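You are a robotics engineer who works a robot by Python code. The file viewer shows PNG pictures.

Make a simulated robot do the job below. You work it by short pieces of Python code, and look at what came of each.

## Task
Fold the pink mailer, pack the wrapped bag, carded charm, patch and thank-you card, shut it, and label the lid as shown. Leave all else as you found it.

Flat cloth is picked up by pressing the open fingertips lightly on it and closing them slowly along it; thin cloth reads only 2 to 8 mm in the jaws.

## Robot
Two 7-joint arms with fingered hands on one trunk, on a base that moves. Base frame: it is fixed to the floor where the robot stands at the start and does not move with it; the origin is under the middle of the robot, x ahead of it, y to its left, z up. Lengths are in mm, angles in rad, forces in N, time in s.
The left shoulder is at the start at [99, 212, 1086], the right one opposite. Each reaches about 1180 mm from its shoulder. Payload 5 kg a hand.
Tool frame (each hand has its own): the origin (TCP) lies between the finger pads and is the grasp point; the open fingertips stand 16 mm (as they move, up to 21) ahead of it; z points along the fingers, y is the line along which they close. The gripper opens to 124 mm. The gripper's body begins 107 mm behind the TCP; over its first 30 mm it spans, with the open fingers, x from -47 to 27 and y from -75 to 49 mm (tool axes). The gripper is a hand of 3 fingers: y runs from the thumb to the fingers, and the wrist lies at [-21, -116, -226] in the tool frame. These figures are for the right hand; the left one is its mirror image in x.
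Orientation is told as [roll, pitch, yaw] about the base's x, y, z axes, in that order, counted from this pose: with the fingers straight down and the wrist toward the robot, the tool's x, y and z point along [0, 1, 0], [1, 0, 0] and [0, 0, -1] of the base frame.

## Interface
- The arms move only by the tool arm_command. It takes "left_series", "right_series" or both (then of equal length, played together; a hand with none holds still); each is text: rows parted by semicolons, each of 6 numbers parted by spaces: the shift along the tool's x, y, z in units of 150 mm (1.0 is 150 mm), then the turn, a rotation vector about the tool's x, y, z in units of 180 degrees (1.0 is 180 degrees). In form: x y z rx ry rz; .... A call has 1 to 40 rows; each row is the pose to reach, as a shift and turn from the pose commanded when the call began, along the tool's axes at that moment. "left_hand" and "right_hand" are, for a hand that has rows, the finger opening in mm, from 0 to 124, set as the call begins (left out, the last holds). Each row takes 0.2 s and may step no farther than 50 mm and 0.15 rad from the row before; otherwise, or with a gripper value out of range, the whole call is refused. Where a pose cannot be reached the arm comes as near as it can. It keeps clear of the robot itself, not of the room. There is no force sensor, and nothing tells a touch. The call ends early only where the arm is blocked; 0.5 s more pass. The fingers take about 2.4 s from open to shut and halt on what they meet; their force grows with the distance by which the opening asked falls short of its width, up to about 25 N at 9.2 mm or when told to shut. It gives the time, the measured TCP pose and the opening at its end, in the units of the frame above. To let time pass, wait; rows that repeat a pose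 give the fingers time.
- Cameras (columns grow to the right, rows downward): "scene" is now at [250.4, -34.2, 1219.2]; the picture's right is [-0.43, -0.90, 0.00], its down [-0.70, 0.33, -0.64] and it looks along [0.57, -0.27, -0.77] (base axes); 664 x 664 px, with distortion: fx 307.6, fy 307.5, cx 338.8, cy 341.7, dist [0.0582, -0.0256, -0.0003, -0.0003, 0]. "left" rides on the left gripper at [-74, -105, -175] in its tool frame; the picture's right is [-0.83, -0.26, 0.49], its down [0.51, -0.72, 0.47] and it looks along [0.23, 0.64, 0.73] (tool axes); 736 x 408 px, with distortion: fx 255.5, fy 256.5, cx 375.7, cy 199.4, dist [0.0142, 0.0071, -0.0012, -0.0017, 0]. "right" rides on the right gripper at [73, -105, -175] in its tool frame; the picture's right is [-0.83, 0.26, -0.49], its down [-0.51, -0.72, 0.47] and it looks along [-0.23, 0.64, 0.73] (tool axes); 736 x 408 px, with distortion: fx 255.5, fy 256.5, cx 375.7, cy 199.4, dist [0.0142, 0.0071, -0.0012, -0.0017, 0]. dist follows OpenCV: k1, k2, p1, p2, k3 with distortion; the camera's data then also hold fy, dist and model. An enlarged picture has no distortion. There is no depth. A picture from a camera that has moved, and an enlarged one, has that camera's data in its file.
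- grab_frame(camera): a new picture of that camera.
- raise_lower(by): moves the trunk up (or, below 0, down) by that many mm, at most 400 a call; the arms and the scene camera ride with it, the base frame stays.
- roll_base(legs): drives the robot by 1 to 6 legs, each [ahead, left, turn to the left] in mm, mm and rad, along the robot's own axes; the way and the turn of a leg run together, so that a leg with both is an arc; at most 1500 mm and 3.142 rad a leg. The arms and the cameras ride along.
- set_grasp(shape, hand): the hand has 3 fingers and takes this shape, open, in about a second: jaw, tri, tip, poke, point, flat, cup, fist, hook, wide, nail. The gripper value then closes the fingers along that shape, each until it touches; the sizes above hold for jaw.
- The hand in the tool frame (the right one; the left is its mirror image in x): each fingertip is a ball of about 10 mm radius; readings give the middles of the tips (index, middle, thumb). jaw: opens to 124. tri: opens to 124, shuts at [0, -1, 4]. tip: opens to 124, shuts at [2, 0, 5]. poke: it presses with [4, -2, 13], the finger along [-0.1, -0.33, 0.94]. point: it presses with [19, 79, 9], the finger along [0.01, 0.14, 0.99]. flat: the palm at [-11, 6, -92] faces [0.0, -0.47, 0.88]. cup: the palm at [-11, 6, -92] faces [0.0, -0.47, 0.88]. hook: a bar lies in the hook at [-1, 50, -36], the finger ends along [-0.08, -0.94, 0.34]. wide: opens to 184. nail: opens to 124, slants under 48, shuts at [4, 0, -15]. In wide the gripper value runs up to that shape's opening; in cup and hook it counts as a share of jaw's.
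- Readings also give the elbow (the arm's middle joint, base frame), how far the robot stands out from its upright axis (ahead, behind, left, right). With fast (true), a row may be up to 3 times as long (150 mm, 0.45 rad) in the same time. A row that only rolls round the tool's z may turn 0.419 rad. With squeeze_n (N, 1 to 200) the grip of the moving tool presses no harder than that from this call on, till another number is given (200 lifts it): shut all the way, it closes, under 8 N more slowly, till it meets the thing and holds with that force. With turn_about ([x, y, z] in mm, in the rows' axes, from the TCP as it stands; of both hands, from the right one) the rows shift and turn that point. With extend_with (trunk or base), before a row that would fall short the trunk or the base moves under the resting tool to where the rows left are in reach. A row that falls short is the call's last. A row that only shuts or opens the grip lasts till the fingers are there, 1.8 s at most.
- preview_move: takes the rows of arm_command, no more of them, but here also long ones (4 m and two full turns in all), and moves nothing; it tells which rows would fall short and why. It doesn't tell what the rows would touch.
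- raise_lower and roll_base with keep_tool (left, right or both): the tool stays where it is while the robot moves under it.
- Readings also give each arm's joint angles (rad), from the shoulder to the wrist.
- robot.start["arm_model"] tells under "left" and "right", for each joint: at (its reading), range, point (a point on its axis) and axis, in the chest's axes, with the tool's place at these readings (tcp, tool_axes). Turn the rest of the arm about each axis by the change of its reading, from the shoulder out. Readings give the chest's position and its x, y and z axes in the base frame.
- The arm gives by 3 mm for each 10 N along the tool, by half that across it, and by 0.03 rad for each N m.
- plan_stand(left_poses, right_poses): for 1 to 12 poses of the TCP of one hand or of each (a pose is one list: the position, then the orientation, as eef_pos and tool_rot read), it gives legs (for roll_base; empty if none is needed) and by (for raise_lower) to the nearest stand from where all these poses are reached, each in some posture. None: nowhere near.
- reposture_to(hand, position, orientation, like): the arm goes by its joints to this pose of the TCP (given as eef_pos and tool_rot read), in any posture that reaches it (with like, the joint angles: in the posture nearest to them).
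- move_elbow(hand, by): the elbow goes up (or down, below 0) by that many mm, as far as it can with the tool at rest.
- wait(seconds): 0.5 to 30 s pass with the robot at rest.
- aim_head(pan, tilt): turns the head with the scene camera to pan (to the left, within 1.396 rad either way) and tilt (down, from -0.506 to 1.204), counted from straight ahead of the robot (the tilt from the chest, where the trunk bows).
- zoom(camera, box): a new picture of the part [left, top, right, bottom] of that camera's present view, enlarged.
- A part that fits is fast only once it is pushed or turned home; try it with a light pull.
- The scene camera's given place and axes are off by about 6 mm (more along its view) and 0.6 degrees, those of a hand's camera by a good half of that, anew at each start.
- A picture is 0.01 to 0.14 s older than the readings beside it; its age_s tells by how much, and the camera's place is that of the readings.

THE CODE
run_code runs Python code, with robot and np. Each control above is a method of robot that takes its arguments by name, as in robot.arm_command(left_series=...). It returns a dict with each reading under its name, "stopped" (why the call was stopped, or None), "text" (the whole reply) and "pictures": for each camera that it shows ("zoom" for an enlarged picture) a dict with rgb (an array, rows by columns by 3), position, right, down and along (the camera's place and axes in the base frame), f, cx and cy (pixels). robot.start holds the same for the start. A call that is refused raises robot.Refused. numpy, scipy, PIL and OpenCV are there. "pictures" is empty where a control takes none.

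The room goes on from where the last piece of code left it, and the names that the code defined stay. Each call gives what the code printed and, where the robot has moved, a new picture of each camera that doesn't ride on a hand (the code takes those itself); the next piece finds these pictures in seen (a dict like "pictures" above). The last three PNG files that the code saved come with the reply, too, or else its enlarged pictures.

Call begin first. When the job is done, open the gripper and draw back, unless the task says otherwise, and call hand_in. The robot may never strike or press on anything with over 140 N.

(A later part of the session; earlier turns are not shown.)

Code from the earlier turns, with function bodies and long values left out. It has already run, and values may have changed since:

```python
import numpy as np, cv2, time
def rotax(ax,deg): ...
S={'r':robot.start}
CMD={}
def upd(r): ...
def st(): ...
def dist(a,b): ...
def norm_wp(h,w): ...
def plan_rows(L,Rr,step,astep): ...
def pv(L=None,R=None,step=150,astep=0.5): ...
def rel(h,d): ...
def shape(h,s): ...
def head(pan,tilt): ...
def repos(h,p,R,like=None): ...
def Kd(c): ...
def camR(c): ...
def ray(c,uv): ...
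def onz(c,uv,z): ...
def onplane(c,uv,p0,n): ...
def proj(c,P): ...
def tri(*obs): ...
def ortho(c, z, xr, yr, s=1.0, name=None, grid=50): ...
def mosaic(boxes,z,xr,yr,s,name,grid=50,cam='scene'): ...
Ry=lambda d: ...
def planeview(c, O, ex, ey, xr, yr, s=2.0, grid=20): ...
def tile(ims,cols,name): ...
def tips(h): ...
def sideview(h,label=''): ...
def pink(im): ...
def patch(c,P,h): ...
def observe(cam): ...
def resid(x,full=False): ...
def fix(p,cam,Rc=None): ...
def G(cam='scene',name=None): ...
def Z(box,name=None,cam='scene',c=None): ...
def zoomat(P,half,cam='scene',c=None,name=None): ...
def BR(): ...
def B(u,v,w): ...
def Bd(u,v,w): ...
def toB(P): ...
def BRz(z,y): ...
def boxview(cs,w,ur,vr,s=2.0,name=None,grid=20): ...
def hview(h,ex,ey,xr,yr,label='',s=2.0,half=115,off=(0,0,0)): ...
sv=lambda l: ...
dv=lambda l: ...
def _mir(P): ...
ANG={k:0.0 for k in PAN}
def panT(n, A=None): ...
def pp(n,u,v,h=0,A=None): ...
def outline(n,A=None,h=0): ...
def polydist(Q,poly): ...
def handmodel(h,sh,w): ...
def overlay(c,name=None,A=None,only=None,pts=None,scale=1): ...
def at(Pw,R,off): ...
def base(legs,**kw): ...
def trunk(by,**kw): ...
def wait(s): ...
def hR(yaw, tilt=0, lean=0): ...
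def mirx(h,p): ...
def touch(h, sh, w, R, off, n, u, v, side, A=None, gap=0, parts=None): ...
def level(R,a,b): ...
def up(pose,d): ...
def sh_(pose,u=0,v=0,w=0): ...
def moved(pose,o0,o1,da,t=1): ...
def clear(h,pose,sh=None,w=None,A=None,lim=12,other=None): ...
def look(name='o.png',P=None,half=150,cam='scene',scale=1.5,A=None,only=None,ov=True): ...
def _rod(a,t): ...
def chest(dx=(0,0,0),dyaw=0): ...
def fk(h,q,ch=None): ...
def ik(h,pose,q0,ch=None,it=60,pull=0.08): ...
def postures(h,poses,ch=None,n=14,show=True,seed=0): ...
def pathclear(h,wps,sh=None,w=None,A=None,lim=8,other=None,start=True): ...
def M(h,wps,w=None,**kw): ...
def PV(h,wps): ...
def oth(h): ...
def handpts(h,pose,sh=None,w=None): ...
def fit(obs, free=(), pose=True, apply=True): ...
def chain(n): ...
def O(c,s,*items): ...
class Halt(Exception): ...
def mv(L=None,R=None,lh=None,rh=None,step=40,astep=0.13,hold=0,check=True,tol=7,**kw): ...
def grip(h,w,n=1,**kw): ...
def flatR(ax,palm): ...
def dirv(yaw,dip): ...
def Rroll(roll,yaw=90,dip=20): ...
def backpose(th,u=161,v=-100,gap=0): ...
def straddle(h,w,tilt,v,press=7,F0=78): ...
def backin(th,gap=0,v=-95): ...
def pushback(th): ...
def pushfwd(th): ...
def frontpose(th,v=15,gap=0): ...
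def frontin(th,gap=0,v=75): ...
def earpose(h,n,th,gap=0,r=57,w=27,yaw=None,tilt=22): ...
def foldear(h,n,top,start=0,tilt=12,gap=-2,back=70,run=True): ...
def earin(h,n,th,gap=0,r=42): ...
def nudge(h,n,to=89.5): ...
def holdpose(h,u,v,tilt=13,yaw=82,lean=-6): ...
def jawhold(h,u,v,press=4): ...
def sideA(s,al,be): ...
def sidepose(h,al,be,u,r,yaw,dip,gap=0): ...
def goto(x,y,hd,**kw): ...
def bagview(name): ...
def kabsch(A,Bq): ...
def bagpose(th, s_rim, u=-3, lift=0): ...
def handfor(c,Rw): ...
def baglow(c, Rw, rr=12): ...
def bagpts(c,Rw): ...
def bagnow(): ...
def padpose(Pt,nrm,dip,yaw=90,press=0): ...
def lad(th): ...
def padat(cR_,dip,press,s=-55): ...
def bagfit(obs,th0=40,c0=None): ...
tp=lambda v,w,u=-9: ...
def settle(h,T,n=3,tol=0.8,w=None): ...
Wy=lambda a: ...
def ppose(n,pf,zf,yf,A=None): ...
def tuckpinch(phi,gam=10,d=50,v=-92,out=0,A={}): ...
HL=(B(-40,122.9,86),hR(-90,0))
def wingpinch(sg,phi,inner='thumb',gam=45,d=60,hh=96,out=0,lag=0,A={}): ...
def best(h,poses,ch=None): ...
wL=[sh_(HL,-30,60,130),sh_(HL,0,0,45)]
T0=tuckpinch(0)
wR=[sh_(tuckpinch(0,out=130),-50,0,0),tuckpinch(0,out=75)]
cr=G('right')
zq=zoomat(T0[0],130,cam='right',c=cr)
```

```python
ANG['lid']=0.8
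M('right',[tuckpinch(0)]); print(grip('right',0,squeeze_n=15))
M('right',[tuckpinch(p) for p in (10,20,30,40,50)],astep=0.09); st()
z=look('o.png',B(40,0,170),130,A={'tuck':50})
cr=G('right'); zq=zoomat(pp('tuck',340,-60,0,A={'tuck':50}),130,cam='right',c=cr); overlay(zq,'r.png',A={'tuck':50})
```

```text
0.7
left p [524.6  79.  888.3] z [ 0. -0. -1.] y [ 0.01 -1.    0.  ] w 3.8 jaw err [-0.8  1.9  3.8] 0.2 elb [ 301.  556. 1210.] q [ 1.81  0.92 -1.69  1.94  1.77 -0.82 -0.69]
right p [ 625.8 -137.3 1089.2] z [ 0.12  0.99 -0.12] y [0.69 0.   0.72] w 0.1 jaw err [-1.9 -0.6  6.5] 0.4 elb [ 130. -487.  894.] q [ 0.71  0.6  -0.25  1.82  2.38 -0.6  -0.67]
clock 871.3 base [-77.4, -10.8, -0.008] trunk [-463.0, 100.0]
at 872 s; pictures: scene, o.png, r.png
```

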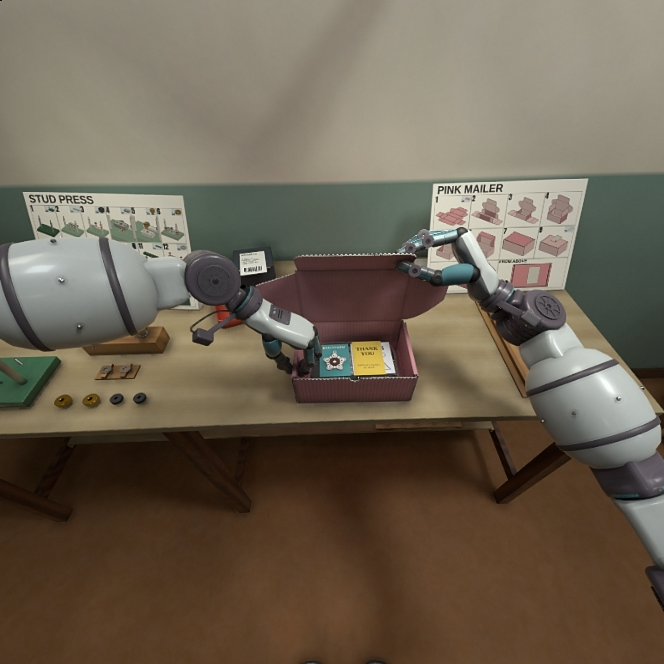

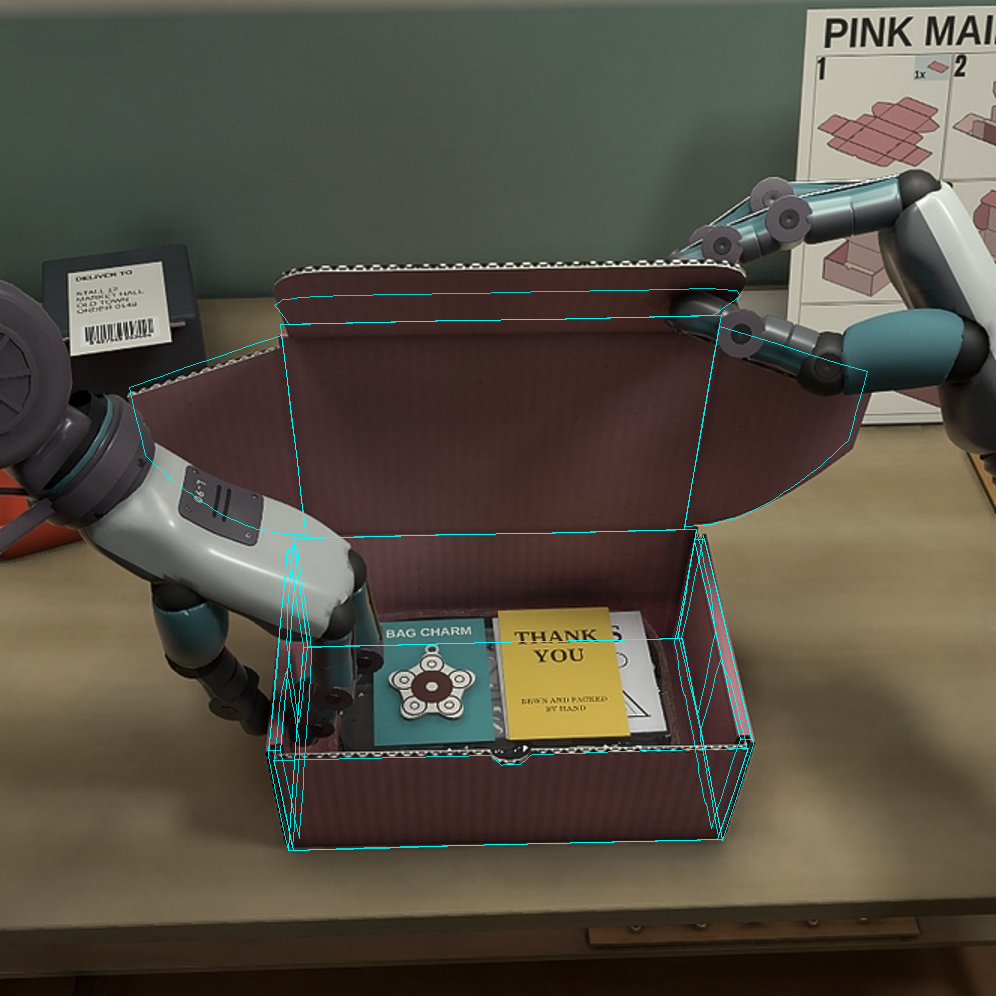

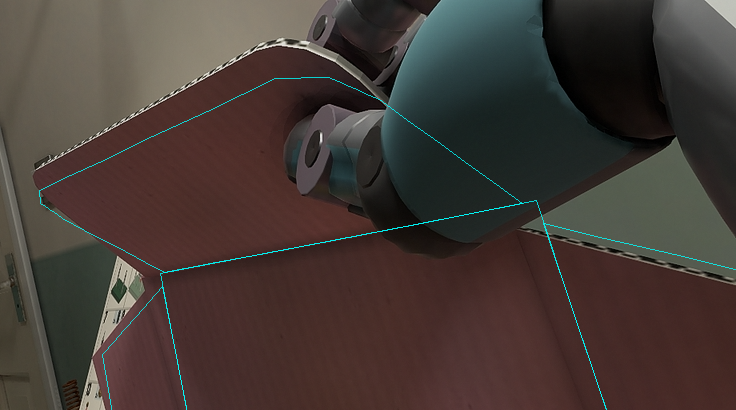

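```python
ANG['tuck']=35
fit(O(z,1.5,('lid',325.5,117.5,281,336),('wL',288,205,128,396),('tuck',406,0,511,265))+O(zq,1.5,('tuck',406,-92,272,43),('tuck',406,92,38,168))[:0]+O(zq,1,('tuck',406,-92,272,43),('tuck',406,92,38,168)),['lid','tuck'],pose=False,apply=False)
r=upd(robot.move_elbow(hand='right',by=200)); print(r['stopped']); st()
print(S['r']['right_fingertips'])
```

```text
o [566.7 -45.4 798.5] a 0.58 {'lid': np.float64(4.5), 'tuck': np.float64(34.7)} res [1.2 0.6 1.8 0.8 1.3]
None
left p [524.9  79.  888. ] z [ 0. -0. -1.] y [ 0.01 -1.    0.  ] w 5.2 jaw err [-0.5  1.9  3.5] 0.2 elb [ 301.  556. 1210.] q [ 1.81  0.92 -1.69  1.94  1.77 -0.82 -0.69]
right p [ 628.3 -137.2 1087.2] z [ 0.12  0.99 -0.12] y [0.69 0.   0.72] w 0.1 jaw err [ 0.6 -0.5  4.5] 0.3 elb [ 140. -553.  958.] q [ 0.8   0.78 -0.48  1.82  2.83 -0.49 -1.02]
clock 872.9 base [-77.4, -10.8, -0.008] trunk [-463.0, 100.0]
[[10.9, 6.9, 5.3], [-14.7, 4.9, 5.5], [1.8, -11.3, 3.0]]
at 873 s; pictures: scene
```

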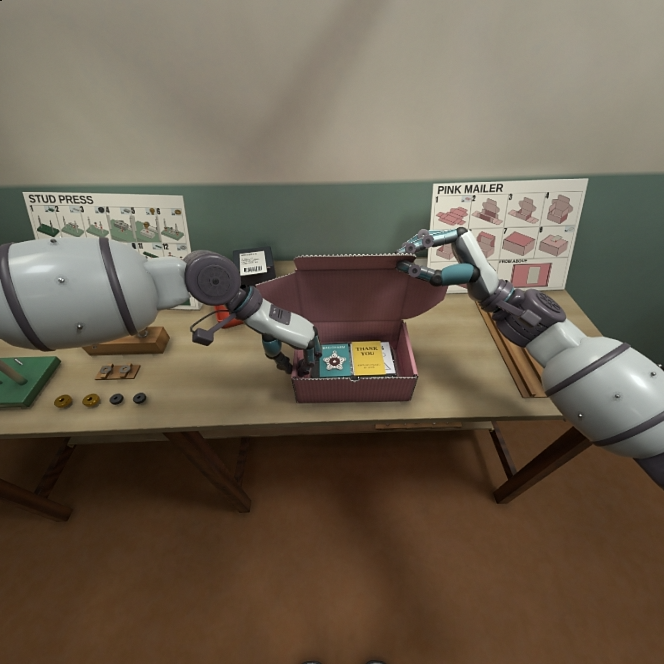

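```python
def tp2(phi,lead=11,pitch=0,lid=0.8):
    p,_=tuckpinch(phi,A={'lid':lid}); _,R=tuckpinch(phi+lead,A={'lid':lid})
    return p+np.array([0,0,-2.0]),R@rotax([1,0,0],pitch)
for pt in (-10,0,10):
    P=tp2(100,pitch=pt); print(pt,(P[0]+P[1]@[-21,-116,-226]).round(),clear('right',P,'jaw',None,A={'tuck':100},lim=15))
ANG['tuck']=35
q=S['r']['right_joint angles']
for p,pt in ((55,-2),(65,-4),(75,-6),(88,-8),(100,-10)):
    q,e,m,el=ik('right',tp2(p,pitch=pt),q,it=25); print(p,round(e,1),round(m,2),q.round(2),el.round())
print(PV('right',[tp2(p,pitch=pt) for p,pt in ((55,-2),(65,-4),(75,-6),(88,-8),(100,-10))]))
```

```text
-10 [ 647. -340.  890.] {'tuck': (-5.0, 'index'), 'wR': (12.4, 'palm2')}
0 [ 632. -363.  925.] {'tuck': (-5.7, 'index')}
10 [ 617. -380.  963.] {'tuck': (-6.7, 'index')}
55 0.0 0.56 [ 0.68  0.33 -0.04  1.71  2.3  -0.91 -0.92] [ 132. -382.  843.]
65 0.0 0.54 [ 0.7   0.14  0.12  1.65  2.22 -1.14 -1.04] [ 145. -298.  825.]
75 0.0 0.46 [ 0.73  0.06  0.19  1.56  2.25 -1.31 -1.21] [ 161. -262.  827.]
88 0.0 0.44 [ 0.79  0.04  0.2   1.44  2.34 -1.5  -1.44] [ 186. -253.  837.]
100 0.0 0.33 [ 0.85  0.06  0.16  1.31  2.43 -1.67 -1.65] [ 213. -261.  852.]
every row is in reach
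at 873 s; pictures: scene
```

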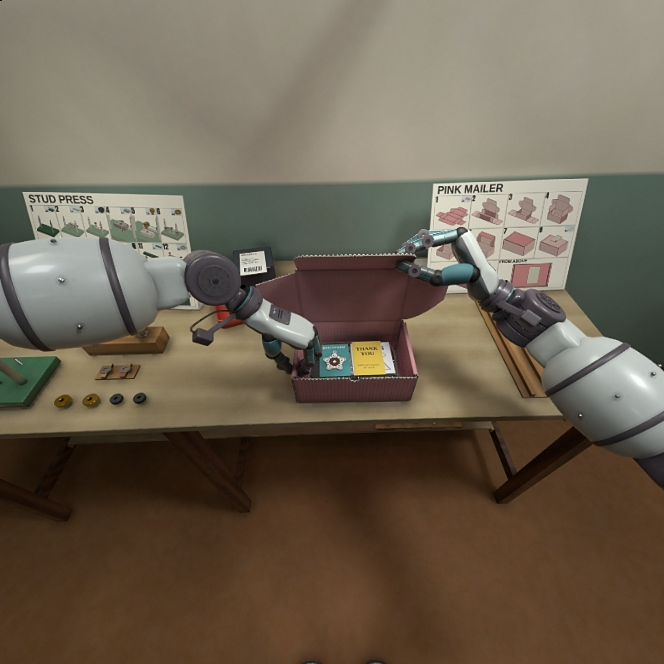

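```python
M('right',[tp2(p,pitch=pt) for p,pt in ((48,3),(58,6),(70,9),(80,12))],astep=0.09); st(); print(S['r']['right_fingertips'])
z=look('o.png',B(40,0,170),130,A={'tuck':80})
cr=G('right'); zq=zoomat(pp('tuck',340,-60,0,A={'tuck':80}),130,cam='right',c=cr); overlay(zq,'r.png',A={'tuck':80})
```

```text
left p [525.   79.7 888.1] z [ 0. -0. -1.] y [ 0.01 -1.    0.  ] w 5.3 jaw err [-0.4  2.6  3.6] 0.2 elb [ 303.  553. 1207.] q [ 1.81  0.92 -1.69  1.94  1.77 -0.82 -0.69]
right p [ 613.2 -138.3 1060.8] z [ 0.15  0.96 -0.22] y [0.08 0.2  0.98] w 0.1 jaw err [-1.2 -1.4  2.3] 0.4 elb [ 166. -436.  877.] q [ 0.78  0.46 -0.16  1.63  2.41 -1.12 -1.34]
clock 875.1 base [-77.4, -10.8, -0.008] trunk [-463.0, 100.0]
[[8.8, 5.4, 5.5], [-14.7, 4.9, 5.5], [0.0, -12.9, 3.8]]
at 875 s; pictures: scene, o.png, r.png
```

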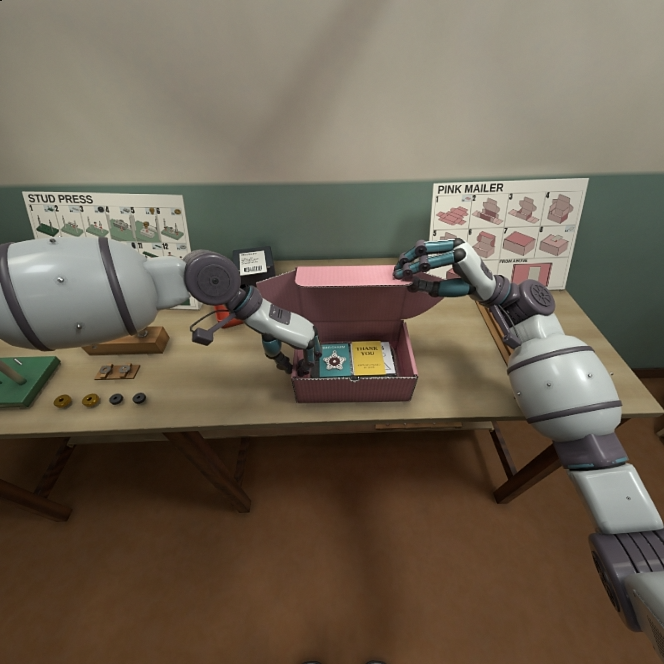

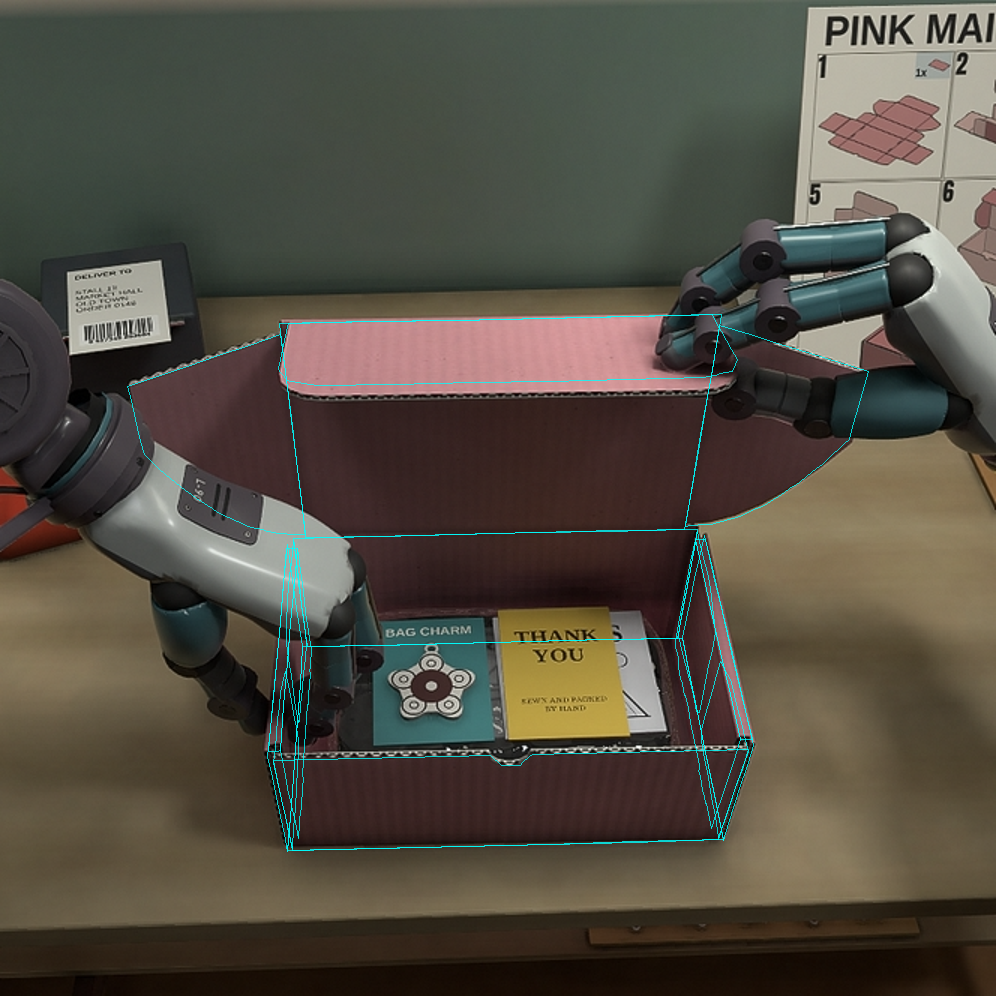

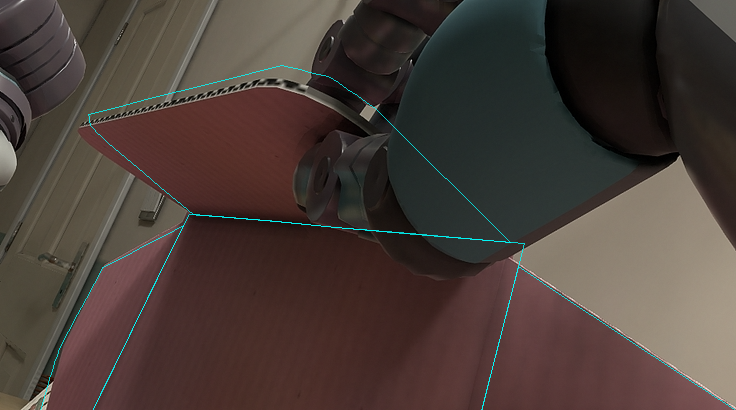

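```python
M('right',[tp2(p,pitch=12,lead=9) for p in (88,96)],astep=0.09,hold=1)
z1=look(None,B(40,0,170),130,ov=False); i1=overlay(z1,A={'tuck':100})
M('right',[tp2(p,pitch=8,lead=l) for p,l in ((85,2),(70,-2))],astep=0.09)
grip('right',34)
P=CMD['right']; M('right',[(P[0]-P[1][:,2]*60,P[1])],step=20); st()
z=look('o.png',B(40,0,170),130,A={'tuck':65}); i1.save('z.png')
cr=G('right'); zq=zoomat(pp('tuck',340,-60,0,A={'tuck':65}),130,cam='right',c=cr); overlay(zq,'r.png',A={'tuck':65})
```

```text
left p [524.9  79.6 887.8] z [ 0. -0. -1.] y [ 0.01 -1.    0.  ] w 5.3 jaw err [-0.5  2.5  3.3] 0.2 elb [ 301.  554. 1210.] q [ 1.81  0.92 -1.69  1.94  1.77 -0.82 -0.69]
right p [ 611.2 -194.4 1080.7] z [ 0.09  0.97 -0.21] y [0.45 0.15 0.88] w 33.1 jaw err [-1.2  1.   2. ] 0.4 elb [ 134. -497.  907.] q [ 0.74  0.62 -0.16  1.69  2.49 -0.94 -0.98]
clock 881.0 base [-77.4, -10.8, -0.008] trunk [-463.0, 100.0]
at 881 s; pictures: scene, o.png, z.png, r.png
```

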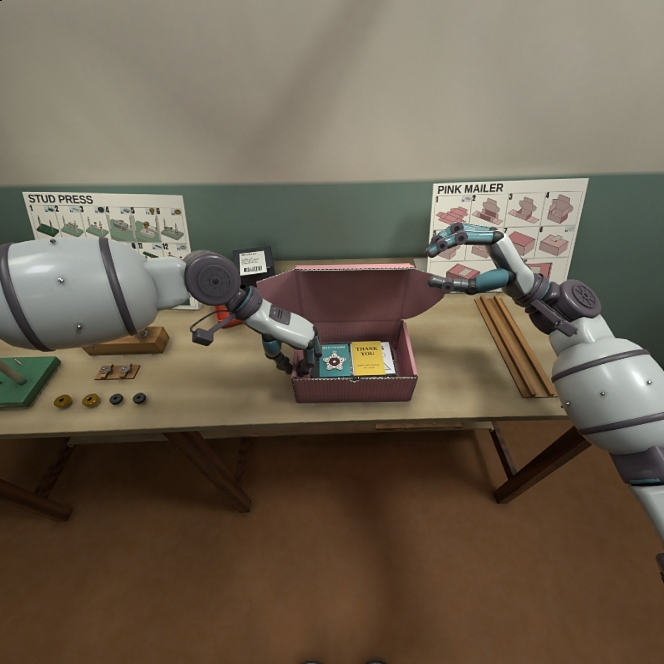

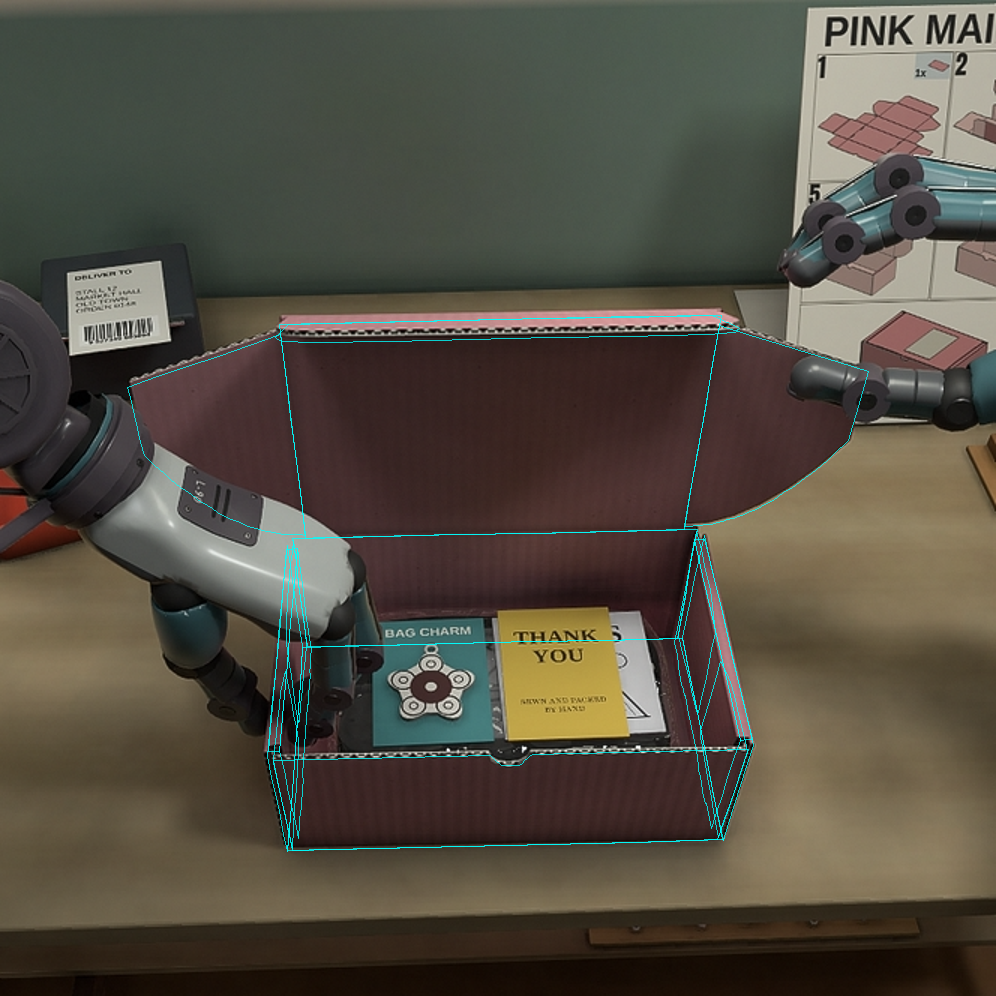

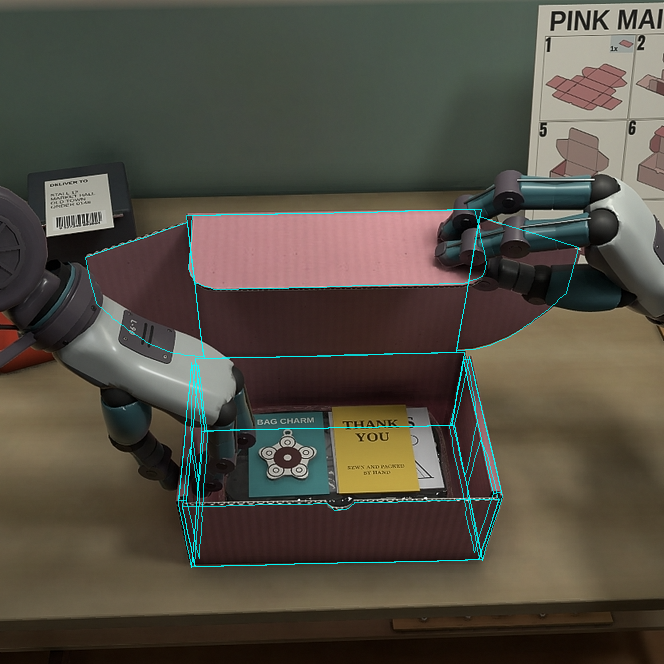

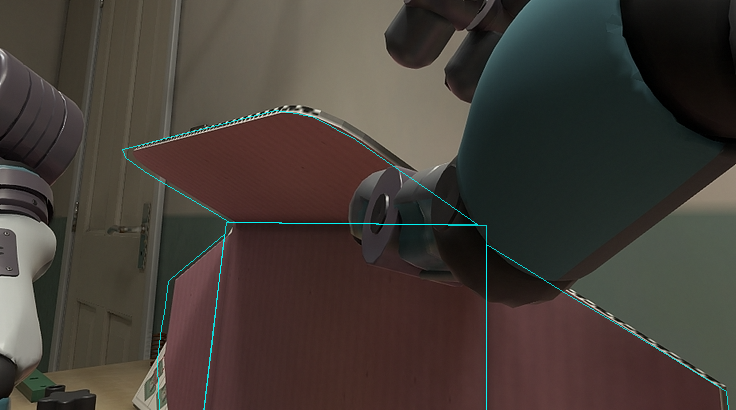

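```python
ANG['tuck']=64; ANG['lid']=0
grip('left',36); M('left',[up(CMD['left'],50)],step=20); M('left',[sh_(CMD['left'],-30,90,60)])
WR0=wingpinch(-1,0,'thumb',55,out=90); WL0=wingpinch(1,0,'thumb',55,out=90)
P=CMD['right']; w1=(P[0]+np.array([-10,-90,20.]),P[1])
print(pathclear('right',[w1,WR0],'jaw',40,lim=15),PV('right',[w1,WR0]))
print(pathclear('left',[sh_(WL0,-70,0,0),WL0],'jaw',40,lim=15),PV('left',[sh_(WL0,-70,0,0),WL0]))
M('right',[w1,WR0],40); st()
r=upd(robot.move_elbow(hand='right',by=300)); print(r['stopped']); st()
```

```text
{} every row is in reach
{} every row is in reach
left p [491.2 165.9 995.6] z [ 0.  0. -1.] y [ 0.01 -1.   -0.  ] w 35.6 jaw err [-3.3 -0.9  1.1] 0.1 elb [ 220.  615. 1255.] q [ 1.92  1.14 -1.59  2.07  1.93 -1.   -0.76]
right p [ 668.1 -273.  1065.9] z [-0.07  0.57 -0.82] y [ 1.    0.01 -0.08] w 37.8 jaw err [-1.3  0.4  0.7] 0.2 elb [ 198. -636. 1136.] q [ 1.34  1.07 -0.77  1.83  1.41 -1.05  0.81]
clock 888.3 base [-77.4, -10.9, -0.008] trunk [-463.0, 100.0]
None
left p [491.7 166.6 995.6] z [ 0. -0. -1.] y [ 0.01 -1.    0.  ] w 35.6 jaw err [-2.8 -0.2  1.1] 0.2 elb [ 220.  616. 1255.] q [ 1.93  1.14 -1.6   2.07  1.93 -1.   -0.76]
right p [ 670.3 -271.7 1065.8] z [-0.07  0.57 -0.82] y [ 1.    0.02 -0.07] w 37.9 jaw err [0.9 1.7 0.6] 0.4 elb [ 216. -619. 1426.] q [ 2.68  0.99 -2.55  1.84  2.08 -0.35  0.62]
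clock 892.1 base [-77.4, -10.8, -0.008] trunk [-463.0, 100.0]
at 892 s; pictures: scene
```

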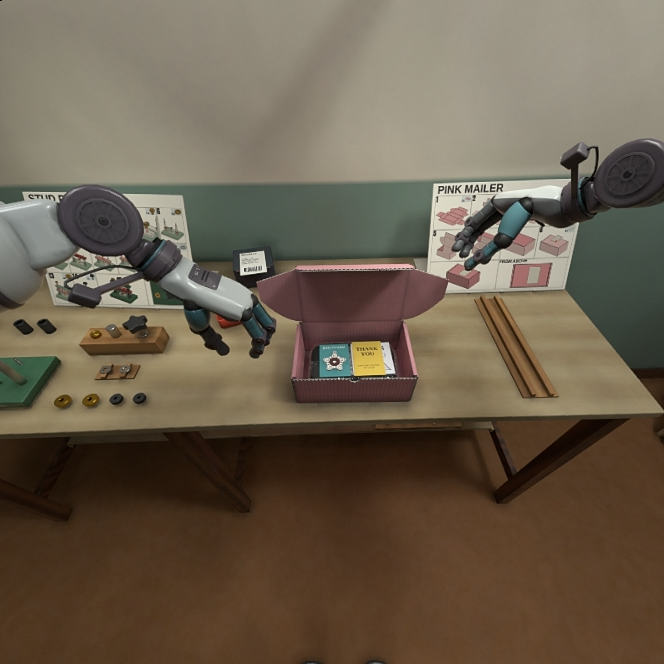

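```python
r=upd(robot.move_elbow(hand='right',by=-170)); print(r['stopped'])
M('left',[sh_(WL0,-70,0,0),WL0],40)
wp=lambda sg,phi,out=0,**k: wingpinch(sg,phi,'thumb',55,out=out,**k)
arc=(0,15,30,45,62)
print(PV('right',[wp(-1,p) for p in arc]),PV('left',[wp(1,p) for p in arc]))
print(pathclear('right',[wp(-1,0)],'jaw',40,lim=12),pathclear('left',[wp(1,0)],'jaw',40,lim=12))
mv(L=[wp(1,0)],R=[wp(-1,0)],step=20); st()
z=look('o.png',B(40,0,170),130)
cr=G('right'); zq=zoomat(CMD['right'][0],130,cam='right',c=cr); cl=G('left'); zl=zoomat(CMD['left'][0],130,cam='left',c=cl); tile([overlay(zl),overlay(zq)],2,'r.png')
```

```text
None
every row is in reach every row is in reach
{} {}
left p [657.2 134.2 991.9] z [-0.06 -0.57 -0.82] y [ 1.    0.01 -0.08] w 39.6 jaw err [-2.4  1.1  0.2] 0.2 elb [ 256.  597. 1247.] q [ 1.93  1.06 -1.7   1.93  1.22 -0.63  1.27]
right p [ 661.7 -221.3  992.6] z [-0.07  0.57 -0.82] y [ 1.    0.01 -0.08] w 37.9 jaw err [-1.5  0.6  0.9] 0.3 elb [ 219. -644. 1229.] q [ 1.81  1.12 -1.55  1.87  1.39 -0.66  1.01]
clock 900.6 base [-77.5, -10.8, -0.008] trunk [-463.0, 100.0]
at 901 s; pictures: scene, o.png, r.png
```

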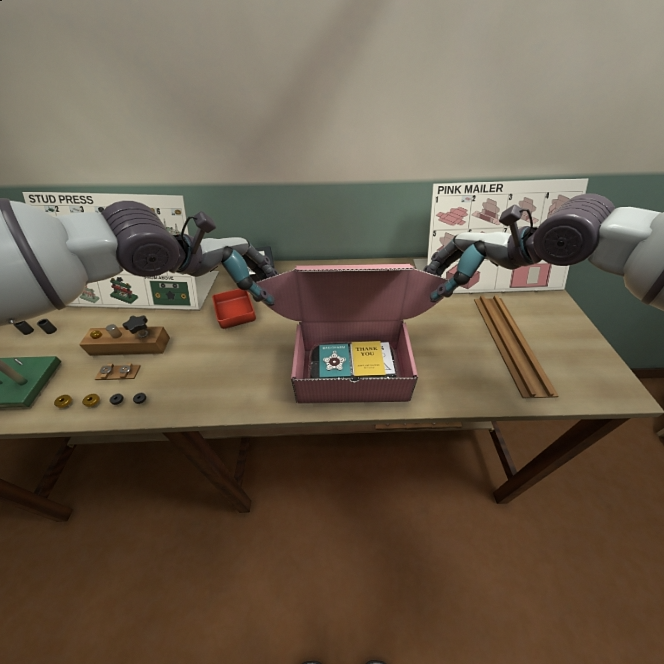

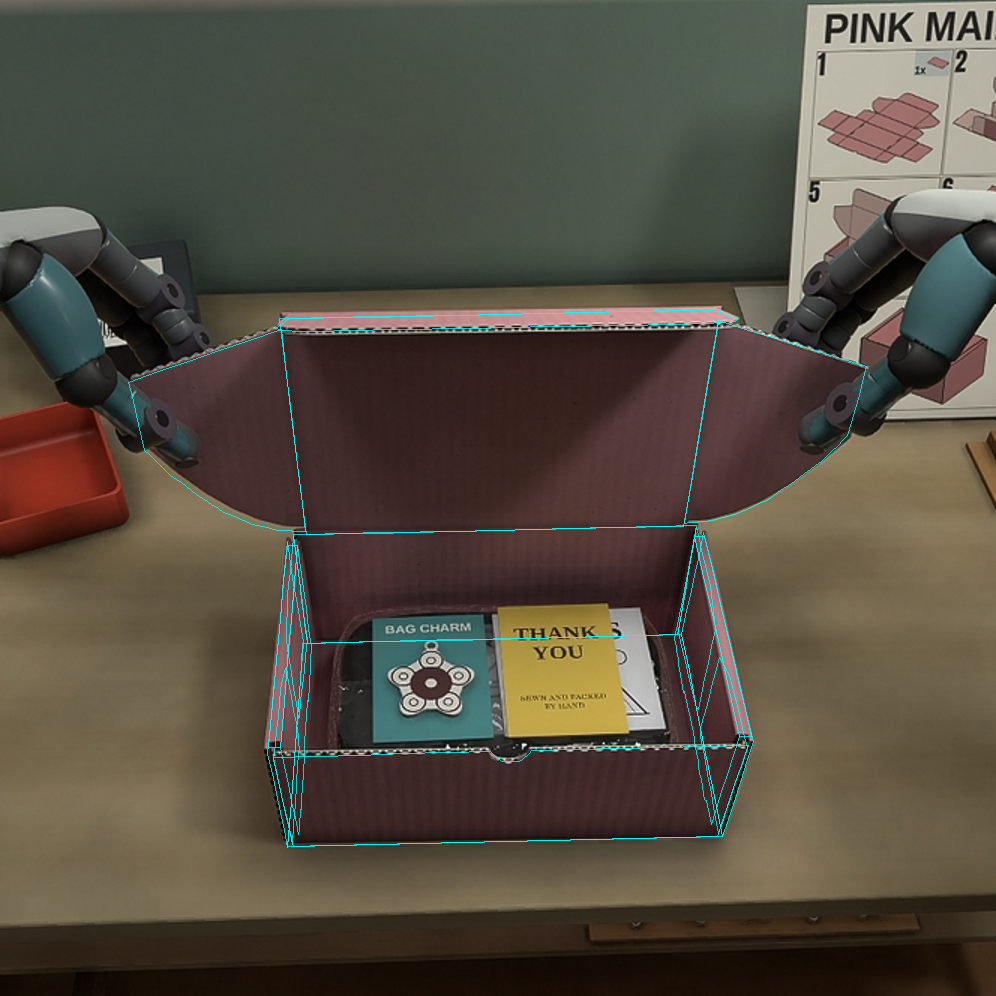

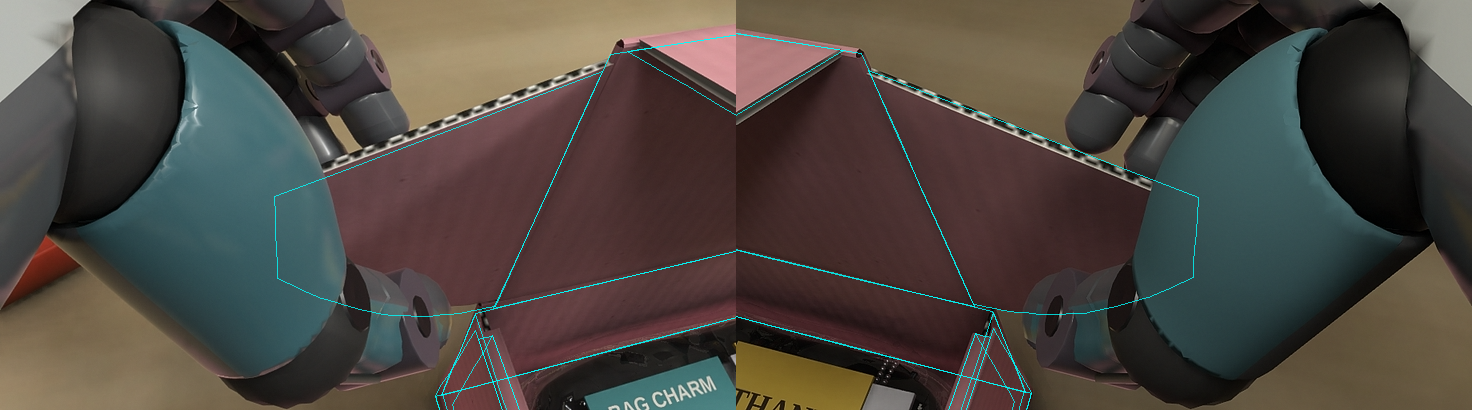

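```python
mv(L=[CMD['left']],R=[CMD['right']],lh=0,rh=0,squeeze_n=12); print(S['r']['left_width'],S['r']['right_width'])
seq=((8,-3),(16,-6),(25,-7),(35,-7))
mv(L=[wp(1,p,lag=l) for p,l in seq],R=[wp(-1,p,lag=l) for p,l in seq],astep=0.09); st()
A={'wL':35,'wR':35}
z=look('o.png',B(40,0,170),130,A=A)
cr=G('right'); zq=zoomat(B(70,-120,170),150,cam='right',c=cr); cl=G('left'); zl=zoomat(B(70,120,170),150,cam='left',c=cl); tile([overlay(zl,A=A),overlay(zq,A=A)],2,'r.png')
print(clear('right',wp(-1,66,lag=-6),'jaw',None,A={'wR':66},lim=20,other=('left',wp(1,66,lag=-6),'jaw',18)))
```

```text
0.0 0.1
left p [625.6 124.8 995.2] z [ 0.33 -0.42 -0.84] y [ 0.73  0.68 -0.06] w 1.3 jaw err [0.5 1.8 0.9] 0.3 elb [ 291.  567. 1226.] q [ 1.85  0.96 -1.62  2.22  0.62 -1.37  2.35]
right p [ 627.9 -212.7  995.5] z [ 0.32  0.43 -0.84] y [ 0.75 -0.66 -0.05] w 0.1 jaw err [-0.6 -0.2  1.2] 0.4 elb [ 234. -631. 1208.] q [ 1.75  1.07 -1.51  2.2   0.63 -1.27  2.19]
clock 906.1 base [-77.4, -10.8, -0.008] trunk [-463.0, 100.0]
{'wR': (-3.3, 'thumb')}
at 906 s; pictures: scene, o.png, r.png
```

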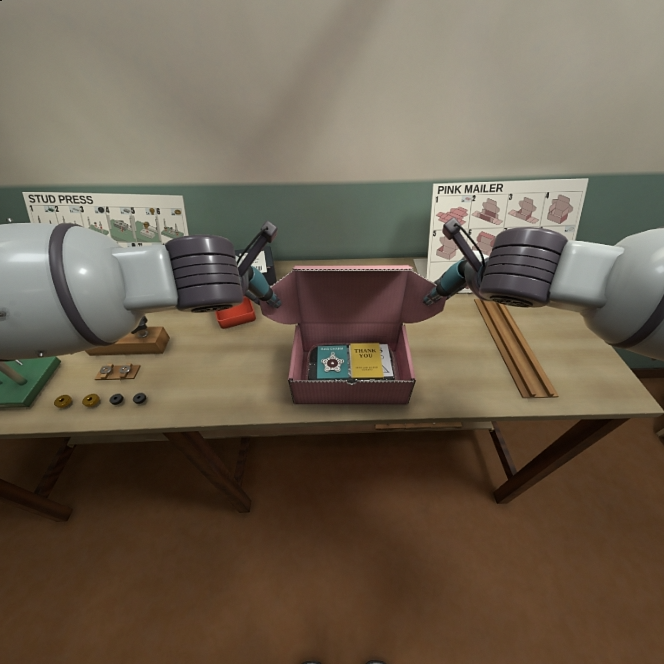

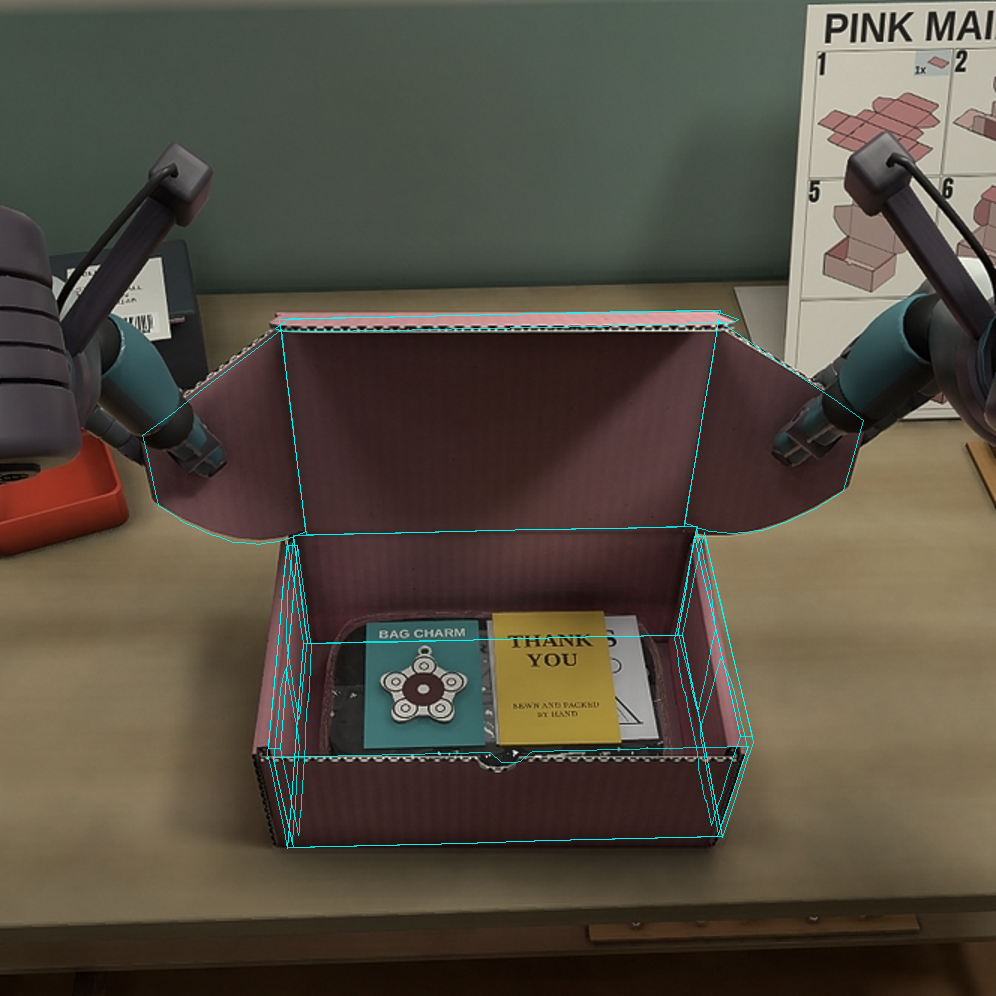

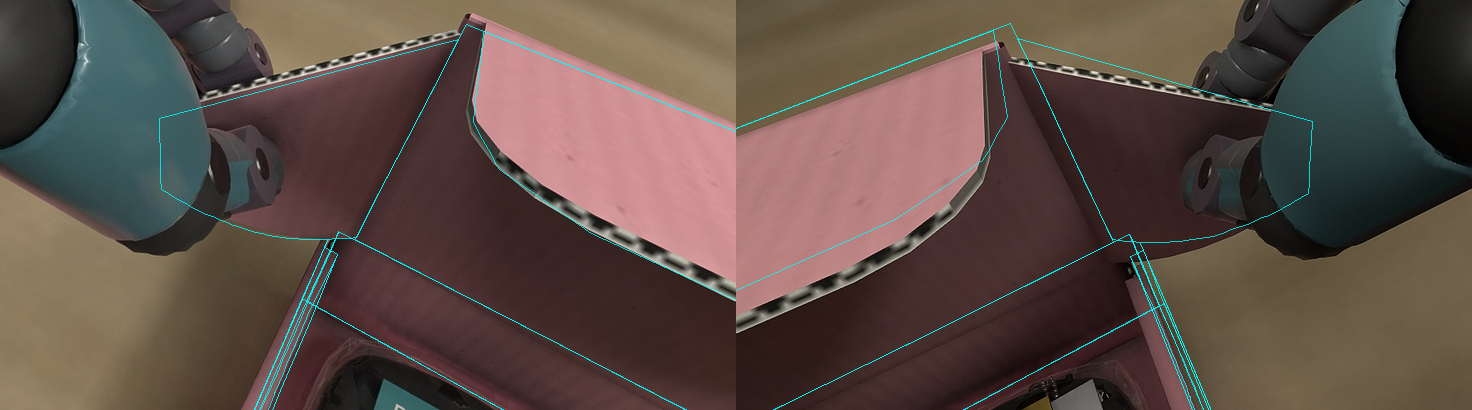

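```python
seq=((45,-6),(54,-5),(62,-4))
print(PV('right',[wp(-1,p,lag=l) for p,l in seq]),PV('left',[wp(1,p,lag=l) for p,l in seq]))
mv(L=[wp(1,p,lag=l) for p,l in seq],R=[wp(-1,p,lag=l) for p,l in seq],astep=0.09); st()
A={'wL':62,'wR':62}
z1=look(None,B(40,0,170),130,ov=False); overlay(z1,'z.png',A=A,scale=1.5)
seq=((48,-2),(33,0))
mv(L=[wp(1,p,lag=l) for p,l in seq],R=[wp(-1,p,lag=l) for p,l in seq],astep=0.1)
mv(L=[CMD['left']],R=[CMD['right']],lh=36,rh=36); mv(L=[CMD['left']],R=[CMD['right']],lh=36,rh=36)
mv(L=[wp(1,31,out=75)],R=[wp(-1,31,out=75)],step=20); st()
z=look('o.png',B(40,0,170),130,A={'wL':27,'wR':27})
```

```text
every row is in reach every row is in reach
left p [606.3 104.3 995.9] z [ 0.46 -0.23 -0.86] y [ 0.39  0.92 -0.03] w 0.8 jaw err [0.2 1.8 0.1] 0.2 elb [ 359.  492. 1211.] q [ 1.84  0.74 -1.61  2.2   0.67 -1.85  2.74]
right p [ 609.4 -191.7  997. ] z [ 0.46  0.24 -0.86] y [ 0.42 -0.91 -0.03] w 0.1 jaw err [0.3 0.7 1.2] 0.2 elb [ 306. -572. 1193.] q [ 1.75  0.87 -1.51  2.23  0.6  -1.78  2.6 ]
clock 907.9 base [-77.4, -10.9, -0.008] trunk [-463.0, 100.0]
left p [ 610.5  165.3 1059.8] z [ 0.24 -0.49 -0.84] y [ 0.85  0.52 -0.06] w 36.6 jaw err [-0.4  3.4  2.8] 0.2 elb [ 228.  613. 1258.] q [ 1.96  1.13 -1.59  2.25  0.81 -1.17  2.06]
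right p [ 615.6 -252.  1058.4] z [ 0.23  0.49 -0.84] y [ 0.86 -0.51 -0.06] w 36.6 jaw err [ 0.5 -0.3  1.4] 0.2 elb [ 180. -663. 1243.] q [ 1.84  1.22 -1.46  2.2   0.87 -1.09  1.88]
clock 913.3 base [-77.4, -10.8, -0.008] trunk [-463.0, 100.0]
at 913 s; pictures: scene, z.png, o.png
```

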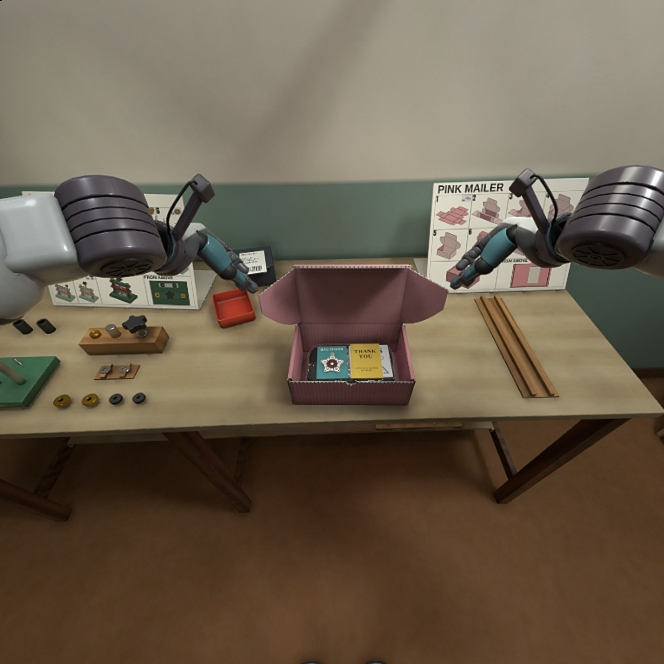

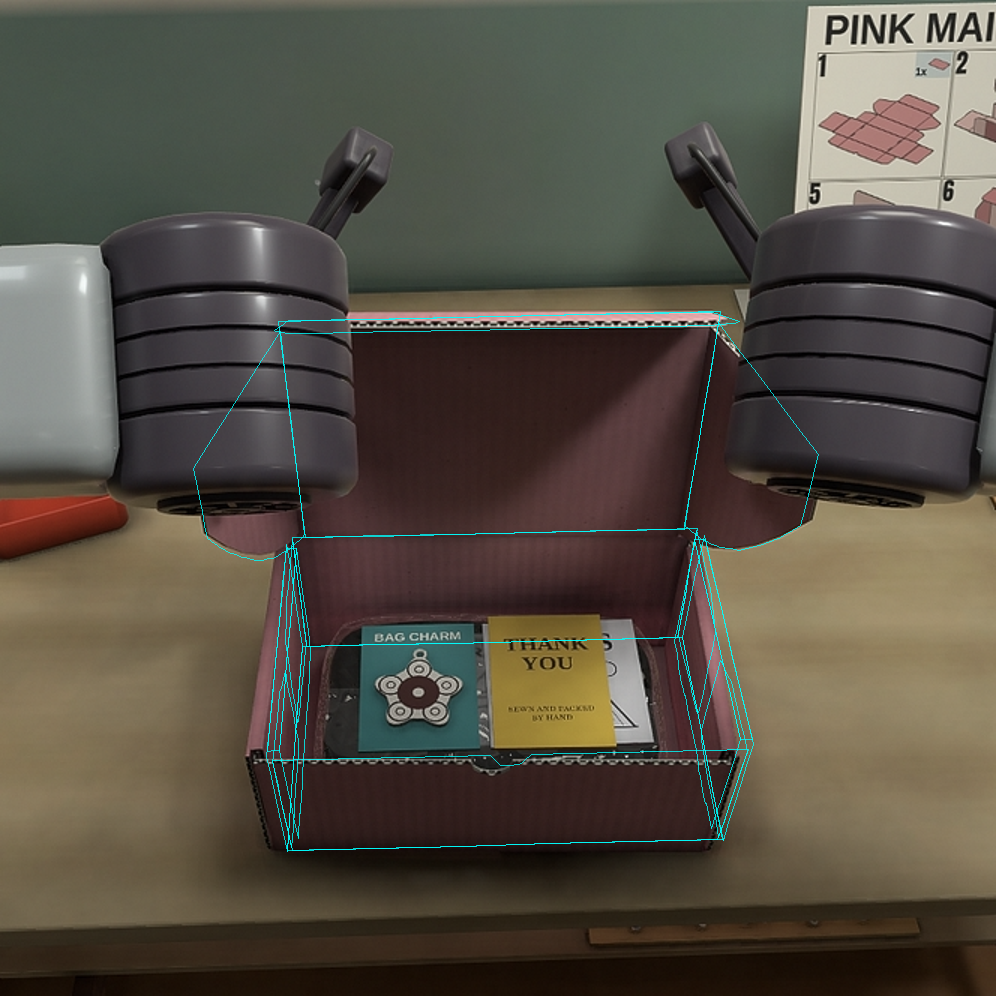

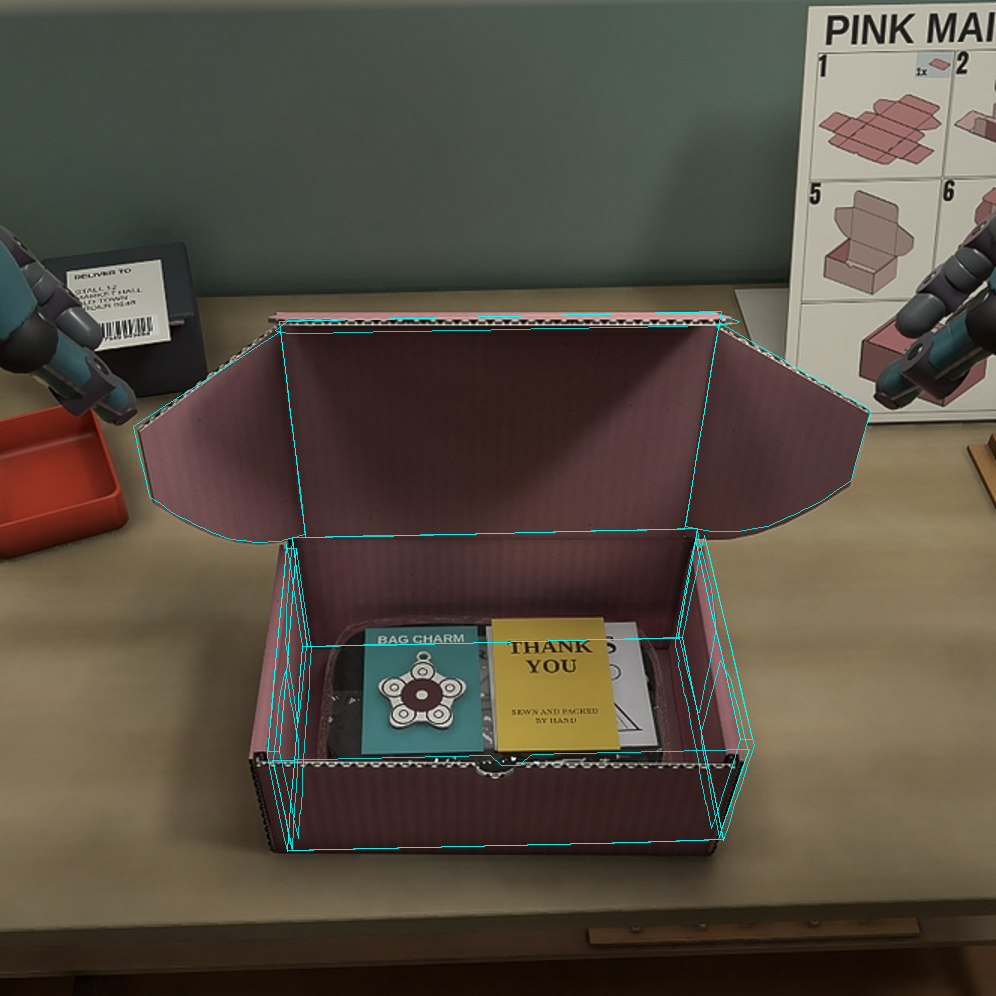

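```python
ANG['wL']=28; ANG['wR']=28
fit(O(z,1.5,('F',-175,125.5,256,761),('F',-175,-125.5,737,765),('F',-165,0,494,775),('floor',-78,128.5,274,850),('floor',-78,-128.5,713,853),('lid',325.5,117.5,275,316),('lid',325.5,-117.5,719,315),('wL',288,205,135,428),('wR',288,-205,871,413),('tuck',406,0,497,322)),['lid','wL','wR','tuck'])
overlay(z,'o.png',scale=1.5)
wq=lambda sg,phi,out=0,lid=None,**k: wingpinch(sg,phi,'fingers',52,out=out,A={} if lid is None else {'lid':lid},**k)
seq=[(28,0),(45,0),(60,0),(75,0),(92,0),(92,15),(92,30),(92,48)]
for h,sg in (('right',-1),('left',1)):
    print(best(h,[wq(sg,28,out=80)]+[wq(sg,p,lid=l) for p,l in seq]))
for p,l in seq[4:]+[(92,55)]:
    A={'wR':p,'wL':p,'lid':l}; P=wq(-1,p,lid=l); print(p,l,(P[0]+P[1]@[-21,-116,-226]).round(),clear('right',P,'jaw',18,A=A,lim=20,other=('left',wq(1,p,lid=l),'jaw',18)),clear('right',P,'jaw',36,A=A,lim=10))
```

```text
o [561.5 -39.4 798.5] a -1.42 {'lid': np.float64(-2.3), 'wL': np.float64(35.1), 'wR': np.float64(23.6), 'tuck': np.float64(63.9)} res [0.6 0.6 0.9 0.9 0.6 0.5 0.9 0.2 0.5 1.7]
[(np.float64(0.15), [1.7, 1.0, -1.2, 1.5, -0.8, 1.6, 0.9], False), (np.float64(0.15), [2.1, 1.0, -1.7, 1.5, -0.6, 1.5, 0.8], True)]
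[(np.float64(0.16), [2.0, 0.9, -1.7, 1.5, -0.6, 1.4, 0.8], False)]
92 0 [ 477. -262. 1197.] {'tuck': (14.7, 'middle'), 'wR': (6.1, 'thumb')} {}
92 15 [ 405. -261. 1144.] {'tuck': (14.7, 'middle'), 'wR': (6.1, 'thumb')} {}
92 30 [ 349. -259. 1074.] {'tuck': (14.7, 'middle'), 'wR': (6.1, 'thumb')} {}
92 48 [ 308. -258.  975.] {'F': (14.1, 'index'), 'tuck': (14.7, 'middle'), 'wR': (6.1, 'thumb'), 'oR': (14.0, 'thumb'), 'sR': (14.0, 'thumb'), 'iR': (15.9, 'thumb')} {}
92 55 [ 301. -258.  934.] {'F': (-5.4, 'index'), 'tuck': (14.7, 'middle'), 'eFR': (9.0, 'thumb'), 'wR': (6.1, 'thumb'), 'oR': (1.4, 'thumb'), 'sR': (1.4, 'thumb'), 'iR': (4.9, 'thumb')} {'F': (-5.6, 'index'), 'oR': (6.8, 'thumb'), 'sR': (6.8, 'thumb')}
at 913 s; pictures: o.png
```

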